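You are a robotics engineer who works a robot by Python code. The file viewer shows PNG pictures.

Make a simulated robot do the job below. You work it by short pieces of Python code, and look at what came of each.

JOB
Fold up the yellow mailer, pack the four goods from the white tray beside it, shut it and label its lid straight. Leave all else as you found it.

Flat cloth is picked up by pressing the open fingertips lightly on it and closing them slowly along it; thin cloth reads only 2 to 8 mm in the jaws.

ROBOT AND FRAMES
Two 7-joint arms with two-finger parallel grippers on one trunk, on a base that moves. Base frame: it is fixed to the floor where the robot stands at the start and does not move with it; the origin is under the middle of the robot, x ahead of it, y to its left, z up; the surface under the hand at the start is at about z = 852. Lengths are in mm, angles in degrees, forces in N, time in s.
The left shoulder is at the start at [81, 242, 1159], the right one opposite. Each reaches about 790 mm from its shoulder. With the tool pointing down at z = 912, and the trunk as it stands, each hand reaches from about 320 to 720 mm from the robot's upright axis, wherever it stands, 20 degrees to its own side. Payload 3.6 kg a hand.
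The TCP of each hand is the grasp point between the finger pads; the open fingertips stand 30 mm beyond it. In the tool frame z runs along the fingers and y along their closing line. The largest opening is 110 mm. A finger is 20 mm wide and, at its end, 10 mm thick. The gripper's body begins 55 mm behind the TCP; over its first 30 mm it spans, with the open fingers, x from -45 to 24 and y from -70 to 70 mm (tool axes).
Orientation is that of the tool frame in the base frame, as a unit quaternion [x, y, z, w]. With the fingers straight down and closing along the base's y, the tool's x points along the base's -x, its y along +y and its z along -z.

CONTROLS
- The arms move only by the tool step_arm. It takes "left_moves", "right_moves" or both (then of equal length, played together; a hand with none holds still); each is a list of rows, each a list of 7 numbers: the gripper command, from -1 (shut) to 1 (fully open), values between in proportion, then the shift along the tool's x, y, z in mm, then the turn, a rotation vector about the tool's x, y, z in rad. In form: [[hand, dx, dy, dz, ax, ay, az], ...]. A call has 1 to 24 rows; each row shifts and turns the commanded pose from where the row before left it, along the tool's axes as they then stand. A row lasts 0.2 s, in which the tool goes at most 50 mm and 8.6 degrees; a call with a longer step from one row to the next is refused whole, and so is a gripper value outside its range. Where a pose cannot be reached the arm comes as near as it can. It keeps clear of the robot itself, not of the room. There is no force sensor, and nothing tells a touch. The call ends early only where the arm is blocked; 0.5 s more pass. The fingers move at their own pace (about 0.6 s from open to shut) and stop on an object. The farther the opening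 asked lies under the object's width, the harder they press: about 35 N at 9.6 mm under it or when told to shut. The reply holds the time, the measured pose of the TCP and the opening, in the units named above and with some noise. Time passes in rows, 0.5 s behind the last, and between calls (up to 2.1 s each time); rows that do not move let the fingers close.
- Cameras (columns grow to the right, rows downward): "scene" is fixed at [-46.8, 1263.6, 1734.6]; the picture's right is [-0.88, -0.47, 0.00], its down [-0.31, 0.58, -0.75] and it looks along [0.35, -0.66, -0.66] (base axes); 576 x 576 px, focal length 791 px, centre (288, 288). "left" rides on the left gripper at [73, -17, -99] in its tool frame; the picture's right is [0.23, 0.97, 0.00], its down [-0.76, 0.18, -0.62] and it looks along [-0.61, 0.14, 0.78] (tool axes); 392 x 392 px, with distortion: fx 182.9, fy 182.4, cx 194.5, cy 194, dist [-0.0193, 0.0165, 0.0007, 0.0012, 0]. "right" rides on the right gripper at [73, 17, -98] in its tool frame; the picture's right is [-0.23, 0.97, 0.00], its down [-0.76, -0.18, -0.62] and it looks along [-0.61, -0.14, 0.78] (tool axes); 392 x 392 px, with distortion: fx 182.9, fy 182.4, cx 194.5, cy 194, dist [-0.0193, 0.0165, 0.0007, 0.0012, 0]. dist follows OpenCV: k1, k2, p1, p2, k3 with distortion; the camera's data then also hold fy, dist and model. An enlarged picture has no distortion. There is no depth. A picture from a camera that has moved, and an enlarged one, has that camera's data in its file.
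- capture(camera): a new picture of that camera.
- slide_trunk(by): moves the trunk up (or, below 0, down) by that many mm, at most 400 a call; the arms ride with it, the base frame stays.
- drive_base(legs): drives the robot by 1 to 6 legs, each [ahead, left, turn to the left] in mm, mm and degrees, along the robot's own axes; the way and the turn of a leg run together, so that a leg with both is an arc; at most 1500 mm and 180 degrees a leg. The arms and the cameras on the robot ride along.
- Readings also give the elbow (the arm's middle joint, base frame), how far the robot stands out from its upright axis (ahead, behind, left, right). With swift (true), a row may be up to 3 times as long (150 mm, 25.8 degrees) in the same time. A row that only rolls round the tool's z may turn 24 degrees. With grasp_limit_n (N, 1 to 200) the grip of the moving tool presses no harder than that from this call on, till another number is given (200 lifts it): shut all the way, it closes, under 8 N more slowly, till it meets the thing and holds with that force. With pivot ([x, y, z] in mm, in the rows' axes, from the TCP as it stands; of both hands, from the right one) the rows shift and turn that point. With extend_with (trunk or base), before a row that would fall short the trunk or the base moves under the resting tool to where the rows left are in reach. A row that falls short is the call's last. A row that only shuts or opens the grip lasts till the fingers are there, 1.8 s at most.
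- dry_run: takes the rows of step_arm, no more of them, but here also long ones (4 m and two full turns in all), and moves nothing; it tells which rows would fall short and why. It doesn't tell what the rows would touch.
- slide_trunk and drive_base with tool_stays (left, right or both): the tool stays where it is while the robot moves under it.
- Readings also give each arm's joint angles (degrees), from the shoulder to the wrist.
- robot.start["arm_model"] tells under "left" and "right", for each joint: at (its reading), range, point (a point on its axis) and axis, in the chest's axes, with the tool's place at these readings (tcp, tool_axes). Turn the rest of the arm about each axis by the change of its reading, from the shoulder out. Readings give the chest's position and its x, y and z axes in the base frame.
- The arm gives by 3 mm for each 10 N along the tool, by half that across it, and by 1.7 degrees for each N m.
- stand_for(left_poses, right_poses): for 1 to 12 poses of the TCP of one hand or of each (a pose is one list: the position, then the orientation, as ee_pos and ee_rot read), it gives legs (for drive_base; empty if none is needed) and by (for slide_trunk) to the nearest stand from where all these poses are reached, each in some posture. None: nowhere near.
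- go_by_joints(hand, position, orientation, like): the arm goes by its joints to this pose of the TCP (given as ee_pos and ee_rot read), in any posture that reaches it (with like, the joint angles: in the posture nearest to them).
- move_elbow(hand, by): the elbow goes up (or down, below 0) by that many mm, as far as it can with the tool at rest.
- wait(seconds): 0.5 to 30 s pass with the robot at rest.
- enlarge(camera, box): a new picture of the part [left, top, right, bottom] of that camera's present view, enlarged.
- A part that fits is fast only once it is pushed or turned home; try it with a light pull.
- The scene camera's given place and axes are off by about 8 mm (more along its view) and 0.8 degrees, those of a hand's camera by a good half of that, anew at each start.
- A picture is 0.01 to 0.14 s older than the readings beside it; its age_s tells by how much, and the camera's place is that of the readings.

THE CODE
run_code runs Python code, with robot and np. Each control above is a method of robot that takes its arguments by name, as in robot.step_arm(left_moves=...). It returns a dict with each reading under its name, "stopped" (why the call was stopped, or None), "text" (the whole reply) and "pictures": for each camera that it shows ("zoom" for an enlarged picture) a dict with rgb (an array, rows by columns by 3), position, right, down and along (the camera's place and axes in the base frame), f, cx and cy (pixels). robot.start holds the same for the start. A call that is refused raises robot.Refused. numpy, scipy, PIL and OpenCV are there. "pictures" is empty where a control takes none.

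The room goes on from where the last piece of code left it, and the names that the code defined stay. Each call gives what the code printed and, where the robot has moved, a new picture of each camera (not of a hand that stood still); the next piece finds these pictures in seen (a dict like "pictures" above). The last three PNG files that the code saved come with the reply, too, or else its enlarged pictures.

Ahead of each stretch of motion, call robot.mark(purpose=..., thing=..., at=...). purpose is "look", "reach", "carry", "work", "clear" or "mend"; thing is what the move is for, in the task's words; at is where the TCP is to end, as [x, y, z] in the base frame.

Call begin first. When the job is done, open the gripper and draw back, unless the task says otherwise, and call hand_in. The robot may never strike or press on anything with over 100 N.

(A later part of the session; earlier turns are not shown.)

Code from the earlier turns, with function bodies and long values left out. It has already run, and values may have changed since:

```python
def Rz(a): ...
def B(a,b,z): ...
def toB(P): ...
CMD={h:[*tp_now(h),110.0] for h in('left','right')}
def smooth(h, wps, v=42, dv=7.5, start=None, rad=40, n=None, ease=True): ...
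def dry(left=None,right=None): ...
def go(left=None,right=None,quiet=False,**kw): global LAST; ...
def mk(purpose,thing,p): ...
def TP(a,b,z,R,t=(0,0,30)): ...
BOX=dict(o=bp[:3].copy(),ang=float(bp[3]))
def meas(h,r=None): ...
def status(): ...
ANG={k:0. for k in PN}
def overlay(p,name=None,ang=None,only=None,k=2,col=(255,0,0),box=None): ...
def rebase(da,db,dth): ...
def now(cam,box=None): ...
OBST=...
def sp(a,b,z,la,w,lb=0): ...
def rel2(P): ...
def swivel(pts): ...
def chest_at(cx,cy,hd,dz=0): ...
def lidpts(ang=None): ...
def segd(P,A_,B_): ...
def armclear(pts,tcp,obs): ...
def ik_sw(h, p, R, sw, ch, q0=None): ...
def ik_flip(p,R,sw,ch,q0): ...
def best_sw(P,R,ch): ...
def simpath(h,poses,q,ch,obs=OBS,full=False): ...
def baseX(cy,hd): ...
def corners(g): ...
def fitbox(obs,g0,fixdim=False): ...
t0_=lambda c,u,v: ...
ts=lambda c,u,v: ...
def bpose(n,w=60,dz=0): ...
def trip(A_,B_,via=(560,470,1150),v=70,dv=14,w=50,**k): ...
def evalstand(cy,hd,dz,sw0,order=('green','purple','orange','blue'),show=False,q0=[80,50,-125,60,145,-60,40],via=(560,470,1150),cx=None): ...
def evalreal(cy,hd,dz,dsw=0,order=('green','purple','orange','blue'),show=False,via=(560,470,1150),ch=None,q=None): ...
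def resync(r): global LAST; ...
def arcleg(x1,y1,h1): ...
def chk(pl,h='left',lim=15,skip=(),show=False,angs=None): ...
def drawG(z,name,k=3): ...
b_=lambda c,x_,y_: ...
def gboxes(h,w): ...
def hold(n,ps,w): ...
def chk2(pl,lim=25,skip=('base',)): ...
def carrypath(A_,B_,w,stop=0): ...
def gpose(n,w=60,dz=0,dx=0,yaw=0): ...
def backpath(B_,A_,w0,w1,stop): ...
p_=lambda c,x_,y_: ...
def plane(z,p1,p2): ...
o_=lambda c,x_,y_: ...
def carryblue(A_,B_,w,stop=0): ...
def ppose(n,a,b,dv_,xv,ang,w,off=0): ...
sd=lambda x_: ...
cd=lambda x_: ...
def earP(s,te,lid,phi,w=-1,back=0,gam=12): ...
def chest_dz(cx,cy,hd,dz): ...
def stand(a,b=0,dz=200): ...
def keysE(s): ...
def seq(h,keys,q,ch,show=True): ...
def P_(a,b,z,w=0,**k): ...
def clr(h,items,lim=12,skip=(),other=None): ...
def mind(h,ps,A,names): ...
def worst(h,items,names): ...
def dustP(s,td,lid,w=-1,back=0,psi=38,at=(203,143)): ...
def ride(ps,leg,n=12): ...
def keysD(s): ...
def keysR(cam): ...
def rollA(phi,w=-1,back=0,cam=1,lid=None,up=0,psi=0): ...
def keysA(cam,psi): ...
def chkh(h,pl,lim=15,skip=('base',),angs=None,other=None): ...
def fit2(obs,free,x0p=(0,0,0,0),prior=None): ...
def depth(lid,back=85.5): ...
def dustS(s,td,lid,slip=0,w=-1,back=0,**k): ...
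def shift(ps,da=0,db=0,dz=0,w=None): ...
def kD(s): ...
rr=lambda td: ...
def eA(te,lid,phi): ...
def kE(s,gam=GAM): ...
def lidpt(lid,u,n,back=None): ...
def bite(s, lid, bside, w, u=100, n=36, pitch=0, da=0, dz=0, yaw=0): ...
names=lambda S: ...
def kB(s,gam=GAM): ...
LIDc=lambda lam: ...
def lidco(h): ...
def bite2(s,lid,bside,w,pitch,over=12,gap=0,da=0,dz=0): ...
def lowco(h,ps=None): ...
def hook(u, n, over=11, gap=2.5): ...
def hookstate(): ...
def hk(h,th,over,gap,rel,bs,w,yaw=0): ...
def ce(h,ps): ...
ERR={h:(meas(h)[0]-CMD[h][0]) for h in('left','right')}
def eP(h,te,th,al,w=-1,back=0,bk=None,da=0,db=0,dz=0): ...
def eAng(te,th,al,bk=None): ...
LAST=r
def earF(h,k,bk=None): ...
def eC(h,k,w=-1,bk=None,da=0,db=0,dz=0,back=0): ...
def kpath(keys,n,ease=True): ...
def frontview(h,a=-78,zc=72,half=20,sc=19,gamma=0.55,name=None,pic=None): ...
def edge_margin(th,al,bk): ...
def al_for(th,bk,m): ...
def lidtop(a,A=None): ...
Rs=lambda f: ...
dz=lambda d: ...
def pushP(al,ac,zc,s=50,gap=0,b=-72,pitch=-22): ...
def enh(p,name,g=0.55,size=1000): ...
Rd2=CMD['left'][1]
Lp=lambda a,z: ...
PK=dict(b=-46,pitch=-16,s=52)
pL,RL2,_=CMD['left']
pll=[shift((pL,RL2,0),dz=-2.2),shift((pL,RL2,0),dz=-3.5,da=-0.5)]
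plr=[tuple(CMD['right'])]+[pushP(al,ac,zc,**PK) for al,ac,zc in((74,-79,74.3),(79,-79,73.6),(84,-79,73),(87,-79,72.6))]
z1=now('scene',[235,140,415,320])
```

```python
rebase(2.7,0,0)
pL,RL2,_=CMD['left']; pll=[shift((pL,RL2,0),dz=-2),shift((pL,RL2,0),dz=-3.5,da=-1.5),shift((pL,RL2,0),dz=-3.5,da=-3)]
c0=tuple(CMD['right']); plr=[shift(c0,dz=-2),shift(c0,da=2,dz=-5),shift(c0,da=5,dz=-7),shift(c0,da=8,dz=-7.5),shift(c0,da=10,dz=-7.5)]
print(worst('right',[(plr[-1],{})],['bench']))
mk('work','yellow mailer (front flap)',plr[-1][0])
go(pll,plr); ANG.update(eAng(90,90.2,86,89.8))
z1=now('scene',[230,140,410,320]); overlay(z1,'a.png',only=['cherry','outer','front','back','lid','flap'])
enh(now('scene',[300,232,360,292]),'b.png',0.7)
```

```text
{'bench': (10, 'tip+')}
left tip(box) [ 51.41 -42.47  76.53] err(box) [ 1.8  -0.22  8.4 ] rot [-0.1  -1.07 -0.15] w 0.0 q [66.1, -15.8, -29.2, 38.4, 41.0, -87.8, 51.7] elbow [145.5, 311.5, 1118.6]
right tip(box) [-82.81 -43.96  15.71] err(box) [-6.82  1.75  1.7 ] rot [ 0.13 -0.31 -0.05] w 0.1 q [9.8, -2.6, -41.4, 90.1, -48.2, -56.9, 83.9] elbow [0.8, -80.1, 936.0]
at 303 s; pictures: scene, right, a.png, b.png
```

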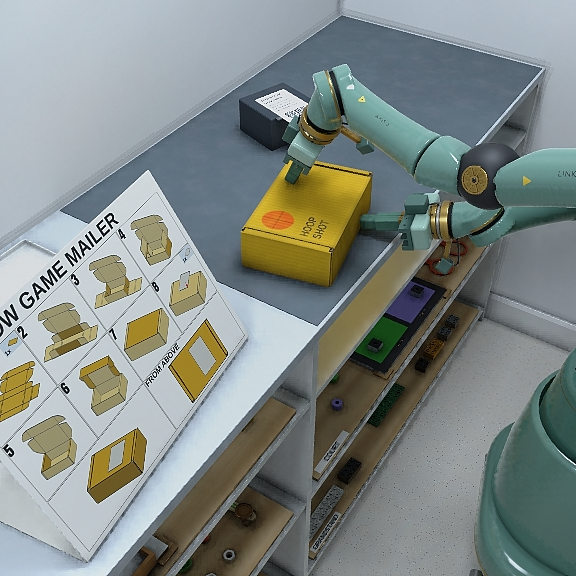

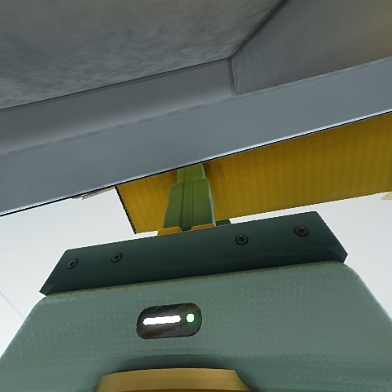

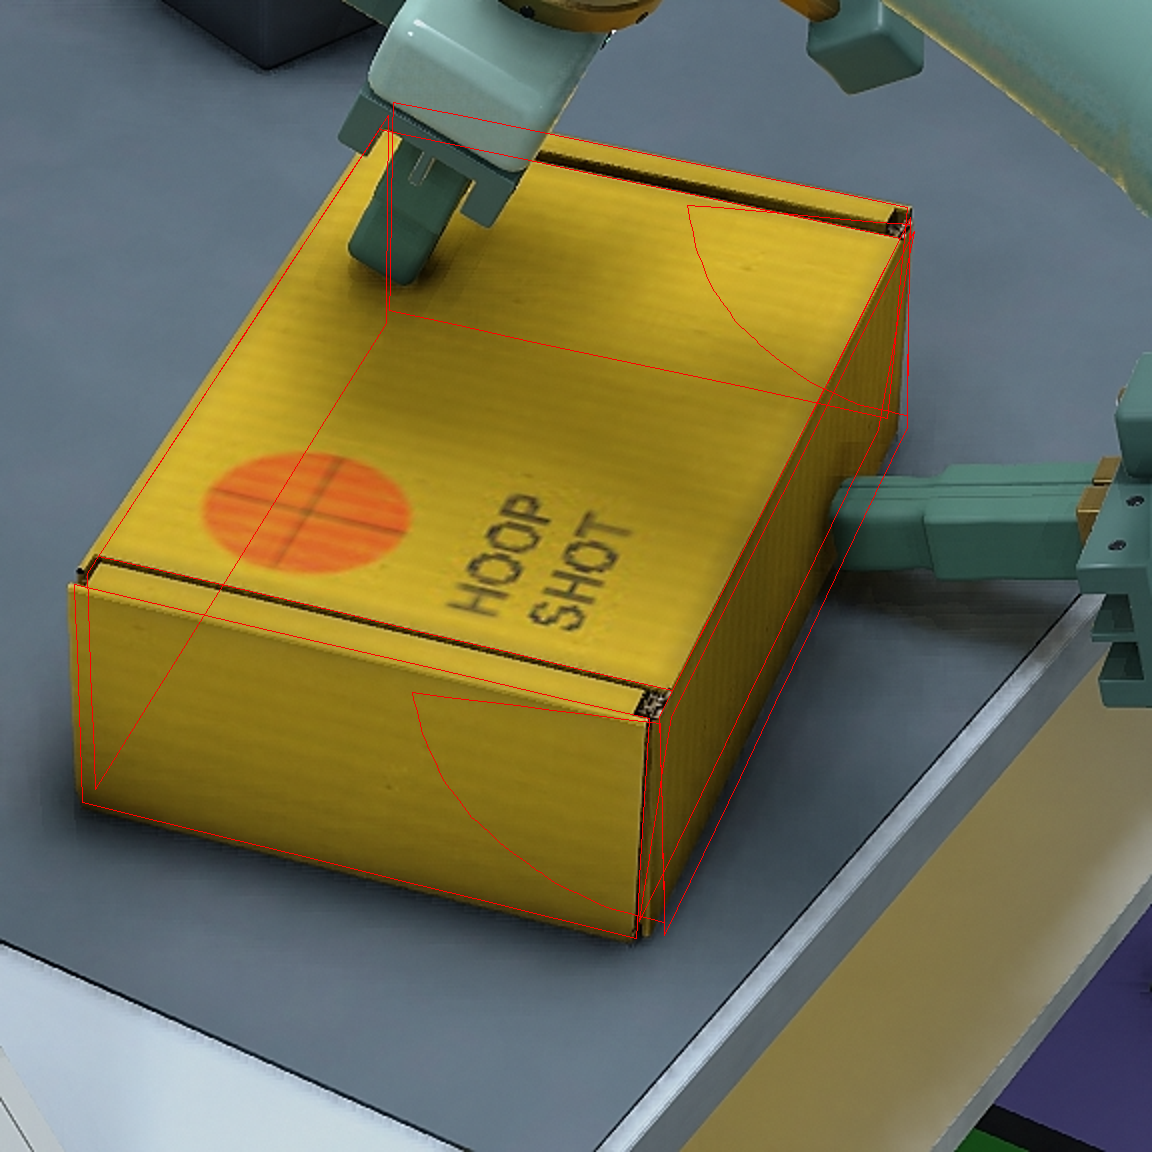

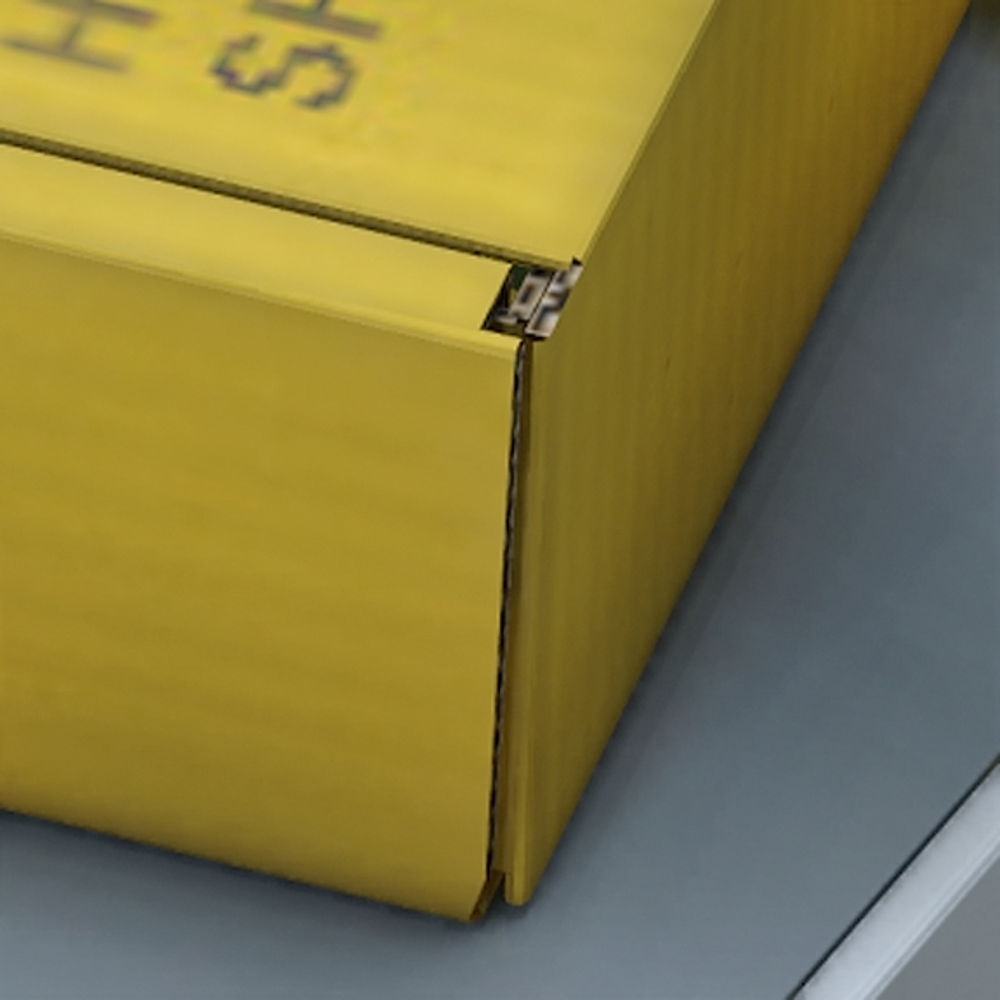

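```python
enh(now('scene',[160,255,235,330]),'a.png',1.0); enh(now('scene',[160,310,245,405]),'b.png',1.0); zd=now('scene',[232,70,328,160]); enh(zd,'c.png',0.8,1152)
print(toB(OBST['label']).min(0),toB(OBST['label']).max(0),BOX)
```

```text
[  81.43 -358.27   70.75] [ 219.05 -234.17   70.82] {'o': array([452.81, 243.96, 855.3 ]), 'ang': np.float64(8.918314457402879)}
at 303 s; pictures: a.png, b.png, c.png
```

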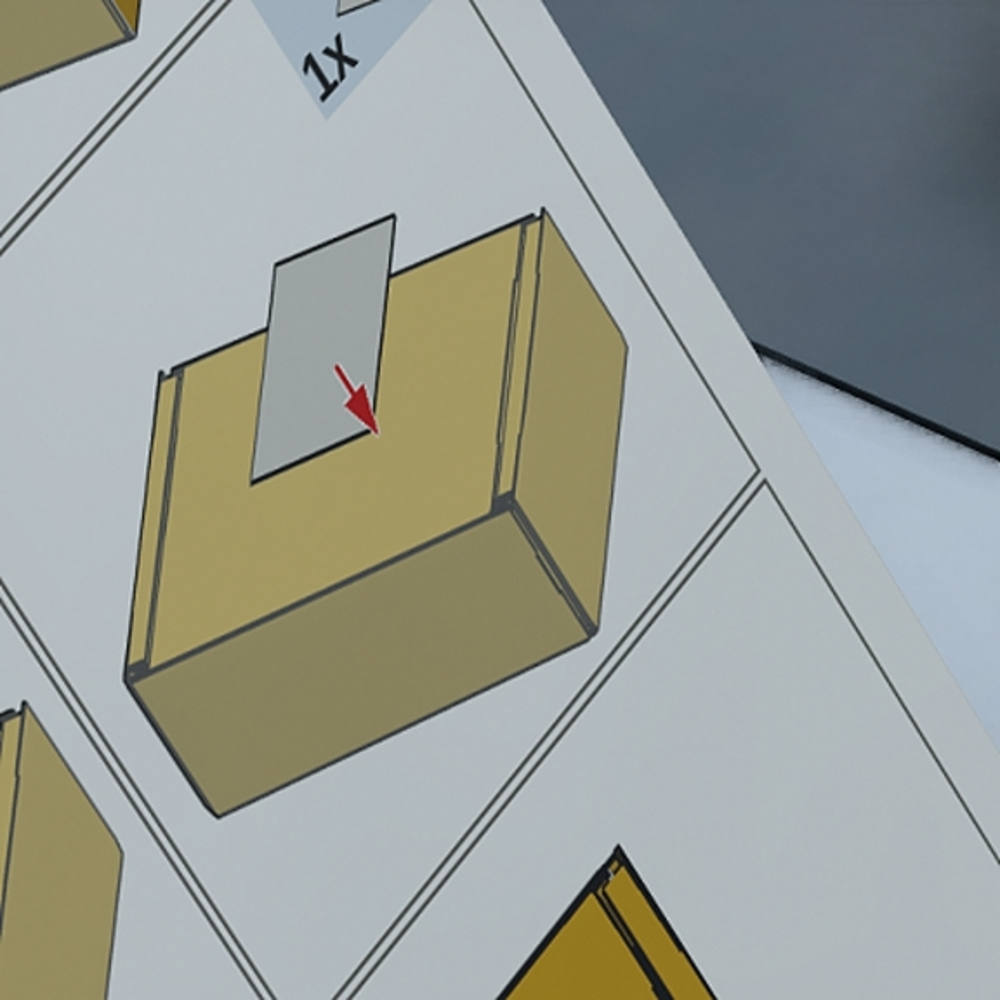

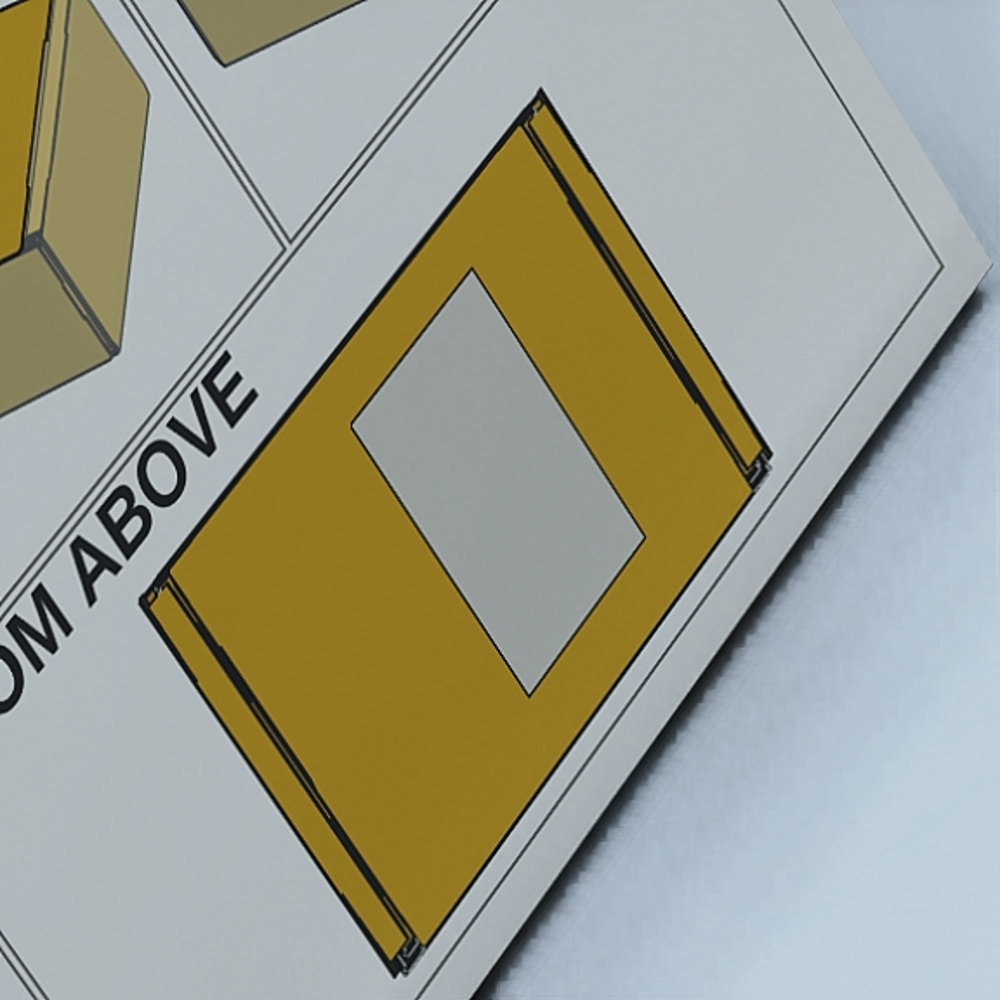

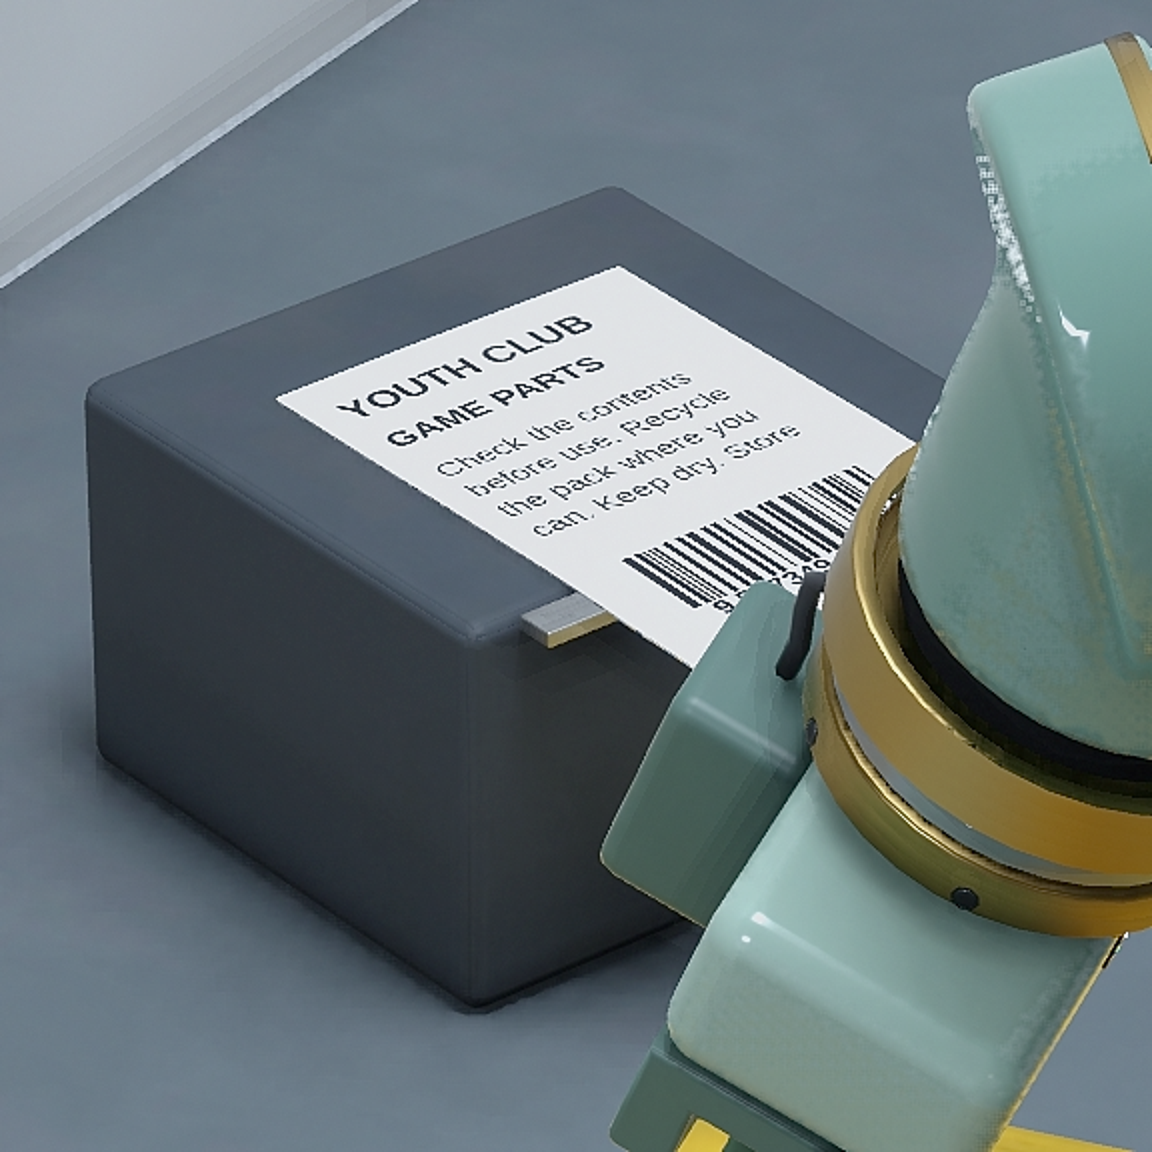

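```python
import inspect
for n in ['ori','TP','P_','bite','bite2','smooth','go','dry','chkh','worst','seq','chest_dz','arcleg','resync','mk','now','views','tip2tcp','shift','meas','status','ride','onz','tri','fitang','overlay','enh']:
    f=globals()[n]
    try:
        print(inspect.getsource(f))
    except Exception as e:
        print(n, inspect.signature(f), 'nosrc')
status()
print(OBST)
print(ANG)
print(ERR)
```

```text
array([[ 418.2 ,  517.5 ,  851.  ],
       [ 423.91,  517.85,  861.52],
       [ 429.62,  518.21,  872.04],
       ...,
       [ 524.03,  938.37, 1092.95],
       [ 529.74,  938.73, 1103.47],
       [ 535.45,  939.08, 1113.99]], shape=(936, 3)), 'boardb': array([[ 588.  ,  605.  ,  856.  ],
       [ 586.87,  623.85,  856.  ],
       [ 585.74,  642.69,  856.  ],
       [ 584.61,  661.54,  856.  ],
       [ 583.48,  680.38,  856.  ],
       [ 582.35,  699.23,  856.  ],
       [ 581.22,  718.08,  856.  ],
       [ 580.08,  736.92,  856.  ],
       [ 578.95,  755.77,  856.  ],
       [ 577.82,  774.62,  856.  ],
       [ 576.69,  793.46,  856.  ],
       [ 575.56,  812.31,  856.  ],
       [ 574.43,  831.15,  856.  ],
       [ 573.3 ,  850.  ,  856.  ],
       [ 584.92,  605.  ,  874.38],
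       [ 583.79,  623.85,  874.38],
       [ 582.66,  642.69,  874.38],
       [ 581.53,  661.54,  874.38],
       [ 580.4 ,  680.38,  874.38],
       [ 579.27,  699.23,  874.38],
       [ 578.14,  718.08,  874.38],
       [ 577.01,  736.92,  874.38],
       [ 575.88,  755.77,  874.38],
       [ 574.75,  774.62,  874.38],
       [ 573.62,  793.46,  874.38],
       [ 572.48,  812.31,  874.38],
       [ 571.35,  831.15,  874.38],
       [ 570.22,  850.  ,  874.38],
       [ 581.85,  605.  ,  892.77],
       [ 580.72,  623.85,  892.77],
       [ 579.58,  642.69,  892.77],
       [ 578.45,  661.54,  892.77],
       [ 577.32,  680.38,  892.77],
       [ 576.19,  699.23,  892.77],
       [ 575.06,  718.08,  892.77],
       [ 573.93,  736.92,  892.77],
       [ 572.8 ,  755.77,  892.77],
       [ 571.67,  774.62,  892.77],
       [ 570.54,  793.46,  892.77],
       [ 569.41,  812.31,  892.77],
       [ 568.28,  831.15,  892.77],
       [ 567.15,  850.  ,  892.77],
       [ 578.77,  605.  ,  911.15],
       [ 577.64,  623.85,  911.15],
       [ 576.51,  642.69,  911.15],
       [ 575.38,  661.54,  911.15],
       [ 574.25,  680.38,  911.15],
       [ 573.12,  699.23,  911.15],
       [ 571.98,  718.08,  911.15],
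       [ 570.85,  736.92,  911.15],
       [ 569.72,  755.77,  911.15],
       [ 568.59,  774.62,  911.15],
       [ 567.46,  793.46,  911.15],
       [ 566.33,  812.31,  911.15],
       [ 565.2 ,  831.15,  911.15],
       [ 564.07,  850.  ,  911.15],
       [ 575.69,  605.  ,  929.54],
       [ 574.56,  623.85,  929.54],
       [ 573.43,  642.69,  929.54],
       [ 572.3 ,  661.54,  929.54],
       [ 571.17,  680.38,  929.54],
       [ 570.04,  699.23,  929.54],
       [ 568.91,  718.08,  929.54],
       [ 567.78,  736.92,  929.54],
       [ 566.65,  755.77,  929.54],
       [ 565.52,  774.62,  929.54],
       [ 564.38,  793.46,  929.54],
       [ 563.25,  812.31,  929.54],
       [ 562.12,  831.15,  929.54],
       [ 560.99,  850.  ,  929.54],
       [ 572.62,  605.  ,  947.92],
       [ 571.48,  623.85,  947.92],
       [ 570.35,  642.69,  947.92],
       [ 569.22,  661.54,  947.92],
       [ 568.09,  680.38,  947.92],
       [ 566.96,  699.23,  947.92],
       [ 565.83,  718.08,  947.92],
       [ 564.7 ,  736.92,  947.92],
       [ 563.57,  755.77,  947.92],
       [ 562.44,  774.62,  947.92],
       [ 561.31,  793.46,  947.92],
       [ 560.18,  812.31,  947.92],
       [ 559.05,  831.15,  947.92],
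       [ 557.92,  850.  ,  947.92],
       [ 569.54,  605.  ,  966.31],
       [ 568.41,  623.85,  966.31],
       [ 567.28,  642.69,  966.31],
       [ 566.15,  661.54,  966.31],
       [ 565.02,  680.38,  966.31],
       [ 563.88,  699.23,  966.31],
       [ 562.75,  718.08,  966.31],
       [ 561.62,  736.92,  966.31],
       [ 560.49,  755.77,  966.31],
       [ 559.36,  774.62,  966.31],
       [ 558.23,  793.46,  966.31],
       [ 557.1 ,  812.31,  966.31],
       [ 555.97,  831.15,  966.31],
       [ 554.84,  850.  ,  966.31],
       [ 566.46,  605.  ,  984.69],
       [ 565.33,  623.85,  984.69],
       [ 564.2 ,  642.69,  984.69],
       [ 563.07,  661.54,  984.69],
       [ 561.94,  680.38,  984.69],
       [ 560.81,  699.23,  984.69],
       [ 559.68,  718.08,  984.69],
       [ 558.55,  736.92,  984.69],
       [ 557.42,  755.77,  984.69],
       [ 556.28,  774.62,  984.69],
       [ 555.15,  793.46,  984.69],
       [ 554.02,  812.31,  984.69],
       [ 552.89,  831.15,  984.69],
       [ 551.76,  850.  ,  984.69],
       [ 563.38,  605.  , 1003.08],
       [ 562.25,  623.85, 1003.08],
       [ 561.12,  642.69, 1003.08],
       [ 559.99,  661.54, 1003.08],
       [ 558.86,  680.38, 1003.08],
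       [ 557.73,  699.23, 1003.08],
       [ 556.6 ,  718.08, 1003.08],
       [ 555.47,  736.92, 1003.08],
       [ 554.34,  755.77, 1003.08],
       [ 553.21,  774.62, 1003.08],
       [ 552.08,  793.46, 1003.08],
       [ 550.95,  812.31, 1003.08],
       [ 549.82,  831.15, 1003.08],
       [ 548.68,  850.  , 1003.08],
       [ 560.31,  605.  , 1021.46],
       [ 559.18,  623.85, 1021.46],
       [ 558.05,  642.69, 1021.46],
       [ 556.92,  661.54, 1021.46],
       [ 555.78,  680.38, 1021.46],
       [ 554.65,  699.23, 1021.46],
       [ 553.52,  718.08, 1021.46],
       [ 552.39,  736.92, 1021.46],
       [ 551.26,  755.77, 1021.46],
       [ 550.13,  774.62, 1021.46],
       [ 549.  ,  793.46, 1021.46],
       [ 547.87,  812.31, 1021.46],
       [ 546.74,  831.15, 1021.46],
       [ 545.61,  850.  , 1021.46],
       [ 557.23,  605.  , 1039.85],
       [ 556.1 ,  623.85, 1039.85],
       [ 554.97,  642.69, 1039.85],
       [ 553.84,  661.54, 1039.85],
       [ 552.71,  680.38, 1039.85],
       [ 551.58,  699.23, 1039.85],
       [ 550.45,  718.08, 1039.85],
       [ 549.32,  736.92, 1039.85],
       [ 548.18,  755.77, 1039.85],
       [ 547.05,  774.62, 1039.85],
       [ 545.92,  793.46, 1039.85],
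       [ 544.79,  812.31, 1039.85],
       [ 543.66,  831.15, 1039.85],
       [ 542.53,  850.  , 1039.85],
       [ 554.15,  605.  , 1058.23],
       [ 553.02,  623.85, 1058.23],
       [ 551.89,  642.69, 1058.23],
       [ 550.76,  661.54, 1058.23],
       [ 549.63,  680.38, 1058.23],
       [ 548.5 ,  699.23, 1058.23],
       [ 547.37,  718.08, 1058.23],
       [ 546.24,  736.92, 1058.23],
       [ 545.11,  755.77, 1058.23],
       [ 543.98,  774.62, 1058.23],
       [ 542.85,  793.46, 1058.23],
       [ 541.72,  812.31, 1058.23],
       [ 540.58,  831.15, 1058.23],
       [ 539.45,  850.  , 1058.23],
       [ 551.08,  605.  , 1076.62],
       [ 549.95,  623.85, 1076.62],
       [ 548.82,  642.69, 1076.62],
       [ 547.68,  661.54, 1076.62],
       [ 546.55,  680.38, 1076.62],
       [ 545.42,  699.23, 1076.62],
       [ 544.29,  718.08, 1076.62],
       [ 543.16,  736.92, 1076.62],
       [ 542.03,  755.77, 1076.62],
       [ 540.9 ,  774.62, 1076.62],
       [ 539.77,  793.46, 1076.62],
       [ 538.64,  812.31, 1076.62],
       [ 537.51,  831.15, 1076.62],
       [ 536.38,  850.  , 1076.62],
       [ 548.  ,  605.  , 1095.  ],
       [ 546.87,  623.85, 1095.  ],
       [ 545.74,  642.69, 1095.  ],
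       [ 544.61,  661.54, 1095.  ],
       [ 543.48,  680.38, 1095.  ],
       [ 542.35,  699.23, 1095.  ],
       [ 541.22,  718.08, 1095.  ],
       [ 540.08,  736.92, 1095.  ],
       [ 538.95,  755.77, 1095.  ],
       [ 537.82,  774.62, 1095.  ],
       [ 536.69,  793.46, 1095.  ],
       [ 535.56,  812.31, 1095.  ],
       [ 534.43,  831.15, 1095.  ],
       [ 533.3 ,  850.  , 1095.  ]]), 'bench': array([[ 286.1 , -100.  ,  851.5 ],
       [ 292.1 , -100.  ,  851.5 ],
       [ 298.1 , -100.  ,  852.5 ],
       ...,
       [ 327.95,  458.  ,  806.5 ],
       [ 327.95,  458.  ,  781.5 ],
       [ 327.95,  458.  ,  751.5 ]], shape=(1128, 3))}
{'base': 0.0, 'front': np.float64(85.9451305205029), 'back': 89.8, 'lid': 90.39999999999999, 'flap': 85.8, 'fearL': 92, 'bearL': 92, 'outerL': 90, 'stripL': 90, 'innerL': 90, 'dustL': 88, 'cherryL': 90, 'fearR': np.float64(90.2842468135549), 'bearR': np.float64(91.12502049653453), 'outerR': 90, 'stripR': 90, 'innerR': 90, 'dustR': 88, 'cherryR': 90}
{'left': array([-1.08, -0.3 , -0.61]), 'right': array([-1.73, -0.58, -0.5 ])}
at 303 s; pictures: none, as the robot has not moved
```

```python
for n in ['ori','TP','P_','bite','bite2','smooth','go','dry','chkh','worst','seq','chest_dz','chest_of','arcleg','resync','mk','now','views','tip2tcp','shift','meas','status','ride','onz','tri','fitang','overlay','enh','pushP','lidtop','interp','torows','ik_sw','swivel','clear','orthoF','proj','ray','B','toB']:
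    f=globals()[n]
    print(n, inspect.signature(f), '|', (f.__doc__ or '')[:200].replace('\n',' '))
status()
print({k:v.shape for k,v in OBST.items()})
print(LAST.keys())
print({k:v for k,v in LAST.items() if k not in('pictures','text')})
```

```text
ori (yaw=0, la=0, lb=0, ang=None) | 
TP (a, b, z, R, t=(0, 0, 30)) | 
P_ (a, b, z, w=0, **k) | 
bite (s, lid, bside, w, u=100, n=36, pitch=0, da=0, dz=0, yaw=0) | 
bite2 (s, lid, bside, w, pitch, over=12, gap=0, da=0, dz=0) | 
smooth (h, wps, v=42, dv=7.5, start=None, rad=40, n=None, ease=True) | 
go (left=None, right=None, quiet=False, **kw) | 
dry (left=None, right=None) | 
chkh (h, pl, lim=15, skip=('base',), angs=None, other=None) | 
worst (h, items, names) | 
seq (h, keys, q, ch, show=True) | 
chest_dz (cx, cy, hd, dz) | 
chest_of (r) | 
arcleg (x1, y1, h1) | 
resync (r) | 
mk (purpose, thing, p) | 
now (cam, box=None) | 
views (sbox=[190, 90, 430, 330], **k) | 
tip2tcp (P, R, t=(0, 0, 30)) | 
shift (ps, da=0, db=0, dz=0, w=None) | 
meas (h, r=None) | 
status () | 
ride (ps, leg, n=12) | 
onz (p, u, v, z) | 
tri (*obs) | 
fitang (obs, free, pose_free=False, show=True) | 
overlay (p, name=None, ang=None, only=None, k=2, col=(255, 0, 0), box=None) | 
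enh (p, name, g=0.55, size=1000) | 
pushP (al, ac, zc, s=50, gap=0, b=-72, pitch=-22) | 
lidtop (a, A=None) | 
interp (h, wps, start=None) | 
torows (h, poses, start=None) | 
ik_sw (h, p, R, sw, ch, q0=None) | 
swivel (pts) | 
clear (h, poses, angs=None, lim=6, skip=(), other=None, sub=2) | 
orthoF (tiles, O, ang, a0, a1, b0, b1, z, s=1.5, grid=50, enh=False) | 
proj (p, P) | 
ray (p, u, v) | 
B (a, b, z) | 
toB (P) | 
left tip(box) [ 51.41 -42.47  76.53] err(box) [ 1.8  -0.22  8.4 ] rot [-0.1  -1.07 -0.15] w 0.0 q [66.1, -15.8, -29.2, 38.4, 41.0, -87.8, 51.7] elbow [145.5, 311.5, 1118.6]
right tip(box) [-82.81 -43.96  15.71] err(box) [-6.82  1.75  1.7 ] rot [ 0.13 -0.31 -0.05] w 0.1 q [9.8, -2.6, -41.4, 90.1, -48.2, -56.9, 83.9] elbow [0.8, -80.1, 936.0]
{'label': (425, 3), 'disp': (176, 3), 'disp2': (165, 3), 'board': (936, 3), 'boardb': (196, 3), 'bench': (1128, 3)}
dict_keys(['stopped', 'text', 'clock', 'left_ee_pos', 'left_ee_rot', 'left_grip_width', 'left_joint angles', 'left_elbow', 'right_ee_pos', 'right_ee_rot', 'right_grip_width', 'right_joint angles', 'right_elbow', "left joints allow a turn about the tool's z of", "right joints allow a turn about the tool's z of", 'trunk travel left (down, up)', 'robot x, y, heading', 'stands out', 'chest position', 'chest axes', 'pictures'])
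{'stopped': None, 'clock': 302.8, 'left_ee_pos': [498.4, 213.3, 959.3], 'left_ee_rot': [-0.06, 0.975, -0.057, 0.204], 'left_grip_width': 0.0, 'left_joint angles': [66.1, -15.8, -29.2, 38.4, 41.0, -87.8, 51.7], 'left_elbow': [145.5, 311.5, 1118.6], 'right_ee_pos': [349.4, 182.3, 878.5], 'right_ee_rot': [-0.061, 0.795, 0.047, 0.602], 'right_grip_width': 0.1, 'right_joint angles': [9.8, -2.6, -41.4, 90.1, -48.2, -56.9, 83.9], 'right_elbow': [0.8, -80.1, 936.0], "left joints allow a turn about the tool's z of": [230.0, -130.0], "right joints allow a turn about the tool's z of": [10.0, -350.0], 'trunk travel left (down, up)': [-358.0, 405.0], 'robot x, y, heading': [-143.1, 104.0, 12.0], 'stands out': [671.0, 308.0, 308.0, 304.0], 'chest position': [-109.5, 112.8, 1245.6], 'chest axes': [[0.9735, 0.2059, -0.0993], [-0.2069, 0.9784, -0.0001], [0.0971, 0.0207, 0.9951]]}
at 303 s; pictures: none, as the robot has not moved
```

```python
from PIL import Image
r=robot.capture(camera='scene'); Image.fromarray(r['pictures']['scene']['rgb']).resize((1152,1152),Image.LANCZOS).save('a.png')
p=now('scene',[232,70,328,166]); enh(p,'b.png')
r=robot.capture(camera='left'); Image.fromarray(r['pictures']['left']['rgb']).resize((784,784),Image.LANCZOS).save('c.png')
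```

```text
at 303 s; pictures: a.png, b.png, c.png
```

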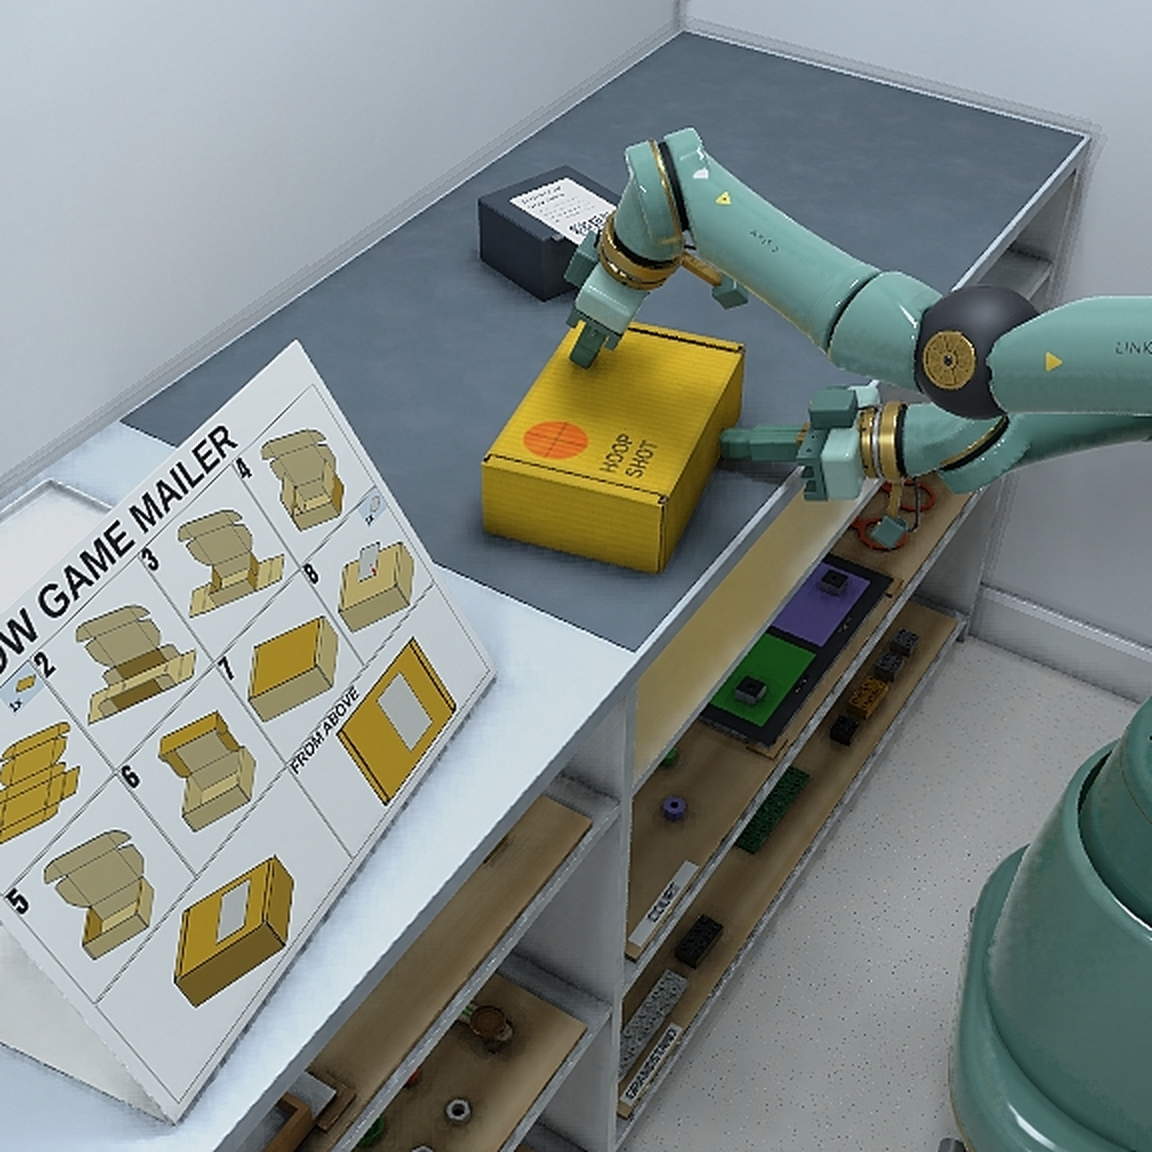

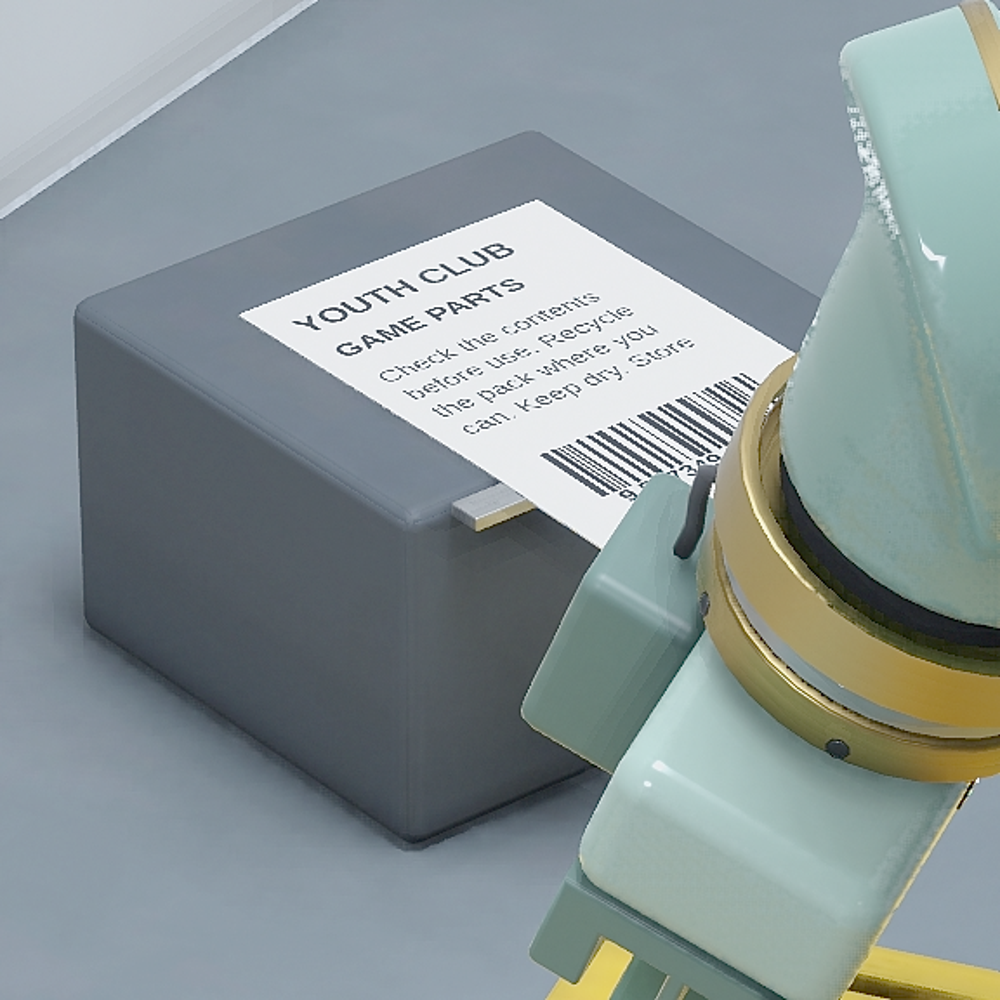

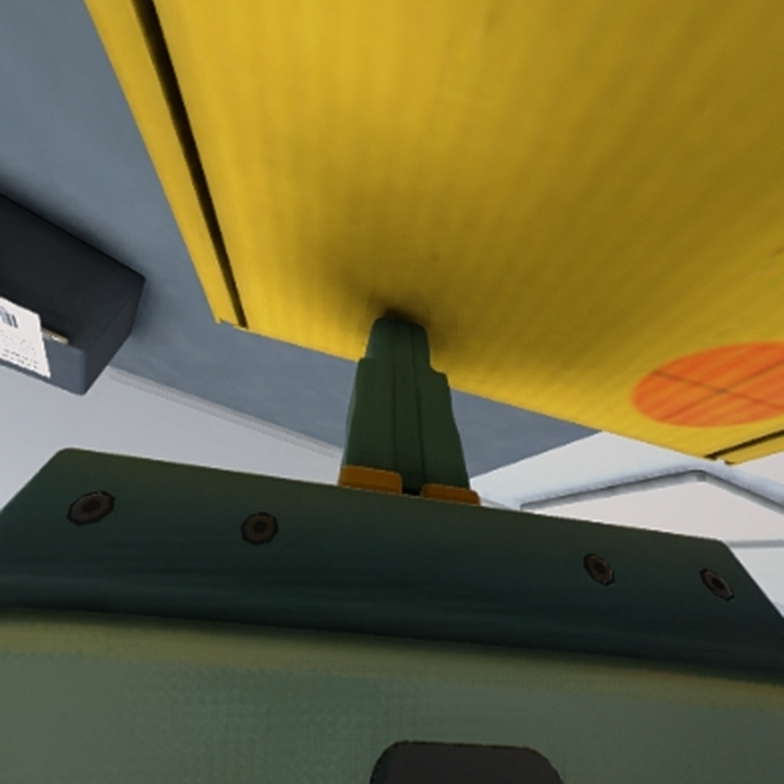

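```python
p=now('scene',[135,305,245,415]); enh(p,'a.png',g=0.9)
p=now('scene',[70,410,170,510]); enh(p,'b.png',g=0.9)
p=now('scene',[150,240,230,320]); enh(p,'c.png',g=0.9)
```

```text
at 303 s; pictures: a.png, b.png, c.png
```

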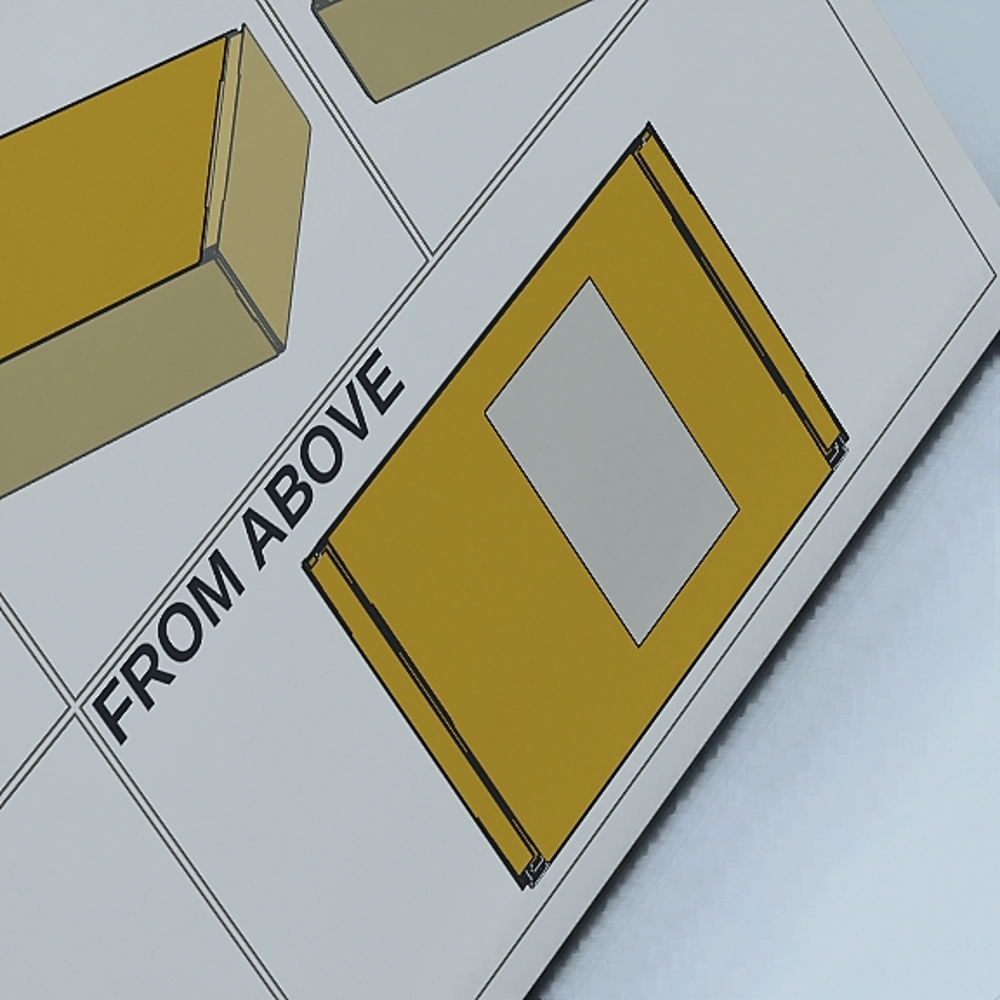

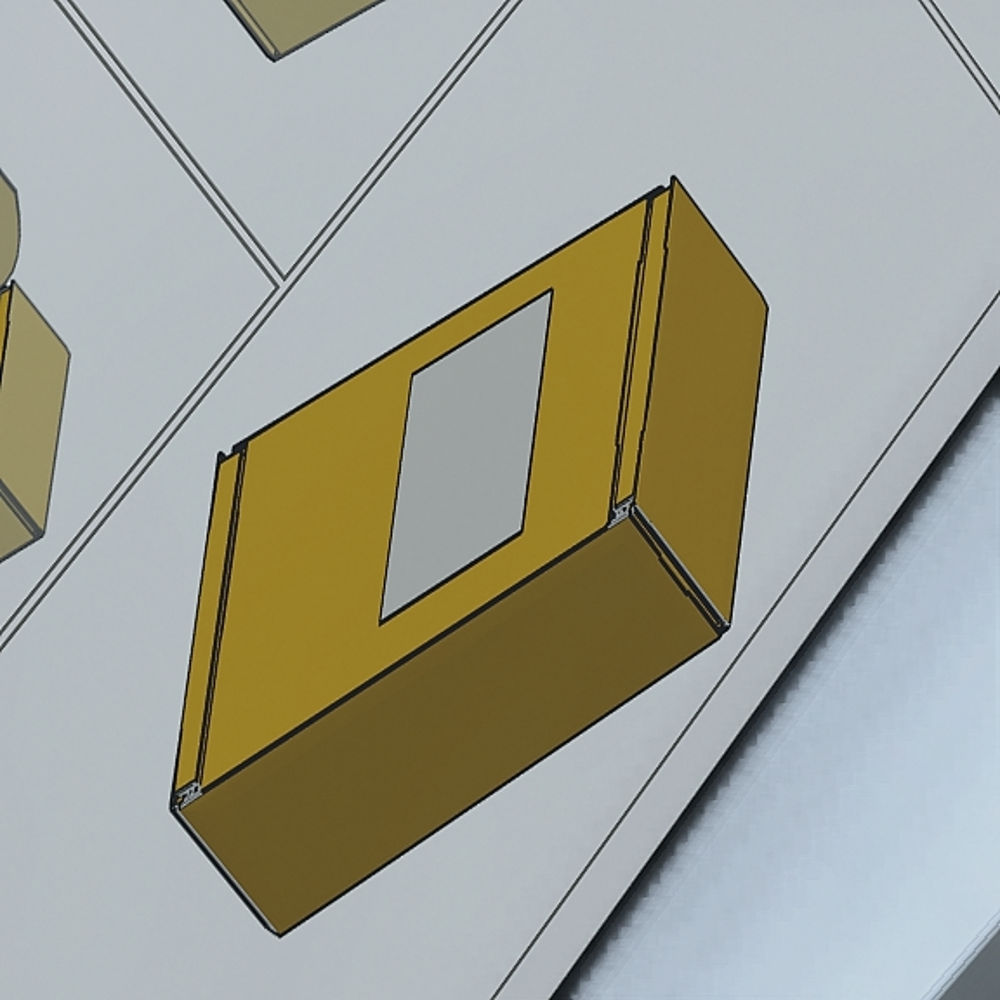

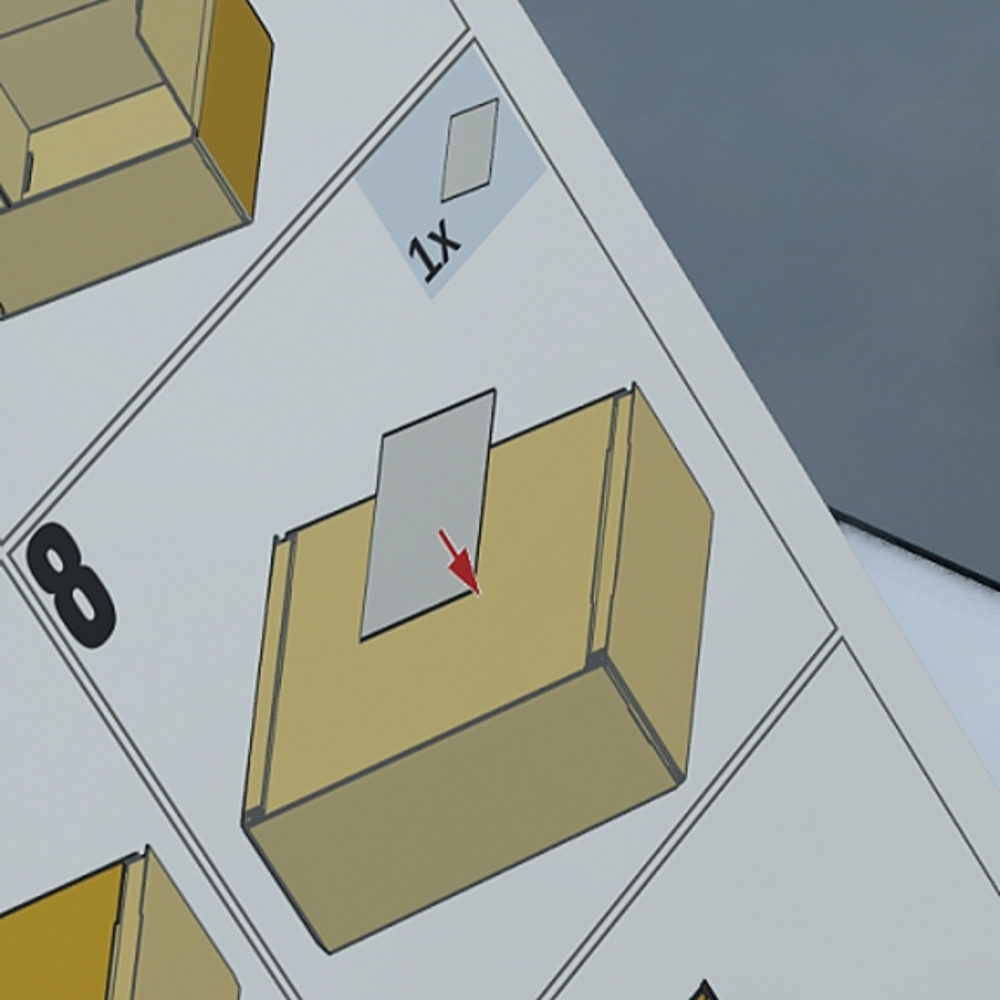

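```python
from scipy.spatial.transform import Rotation as Rot_
ANG['flap']=89.5; ANG['front']=90
def hR(yaw,pitch,roll=0):
    z=np.array([cd(yaw)*cd(pitch),sd(yaw)*cd(pitch),-sd(pitch)]); x=np.array([sd(yaw),-cd(yaw),0.]); y=np.cross(z,x)
    return np.c_[x,y,z]@Rot_.from_euler('z',roll,degrees=True).as_matrix()
def hp(tip,yaw,pitch,w,roll=0):
    R=hR(yaw,pitch,roll); return (np.array(tip,float)-30*R[:,2],R,w)
print(type(CMD['right'][1]), np.round(CMD['right'][1],2) if isinstance(CMD['right'][1],np.ndarray) else CMD['right'][1])
print(np.round(hR(8.9,16,90),2))
Le0=np.array([593.85,-3.9,926.]); Lu=np.array([cd(-22.1),sd(-22.1),0])
tipG=Le0+15*Lu
G0=hp(tipG,0,4,24)
pre=(G0[0]-70*G0[1][:,2]+np.array([0,0,14]),G0[1],24)
wR=[hp(B(-104,-47,24),8.9,16,0,90),hp(B(-128,-105,95),7,13,8,50),hp([430,15,966],3,8,24,5),pre]
pR=smooth('right',wR)
print(len(pR))
print(chkh('right',pR,lim=20))
print(worst('right',[(p,ANG) for p in pR],['bench']), worst('right',[(p,ANG) for p in pR],['label','disp','disp2']))
print(worst('right',[(G0,ANG)],['disp','disp2']))
hovL=P_(40,20,150,0,yaw=-40,la=-20,lb=14)
wL=[shift(CMD['left'],dz=25),hovL]
pL=smooth('left',wL,v=25)
print(len(pL)); print(chkh('left',pL[2:],lim=20)); print(worst('left',[(p,ANG) for p in pL],['board','boardb']))
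print(dry(left=[CMD['left']]*2+pL+[pL[-1]]*(len(pR)-len(pL)-2),right=pR))
```

```text
<class 'numpy.ndarray'> [[-0.27 -0.16  0.95]
 [-0.04  0.99  0.15]
 [-0.96  0.   -0.28]]
[[-0.27 -0.15  0.95]
 [-0.04  0.99  0.15]
 [-0.96 -0.   -0.28]]
17
right rows 17 ik err 0.0 board 351 margins [ 72.  21.  98.  27. 117.  88.  90.] min|j6| 58.0 end q [ 32.  30. -49.  89. -32. -61.  18.] elbow [-393. -412.  146.]
right close: {('front', 'tip+'): (15.0, 0), ('front', 'tip-'): (15.0, 0), ('flap', 'tip+'): (11.7, 0), ('flap', 'tip-'): (11.7, 0), ('bench', 'tip+'): (15.4, 0), ('bench', 'tip-'): (15.2, 0), ('table', 'tip+'): (15.0, 0), ('table', 'tip-'): (15.0, 0), ('table', 'cam'): (-40.1, 0), ('table', 'brk'): (-1.6, 0)}
None
{'bench': (15, 'tip-')} {'label': (47, 'tip+'), 'disp': (80, 'tip+'), 'disp2': (116, 'tip+')}
{'disp': (16, 'tip+'), 'disp2': (54, 'tip+')}
8
left rows 6 ik err 0.2 board 205 margins [105.  10. 120.  46. 103.  53. 127.] min|j6| 98.0 end q [  65.   -6.  -24.   59.   61. -111.   21.] elbow [-288.  171.  253.]
left close: {}
None
{'board': (177, 'body'), 'boardb': (257, 'body')}
dry 17 every row is in reach
True
at 303 s; pictures: scene
```

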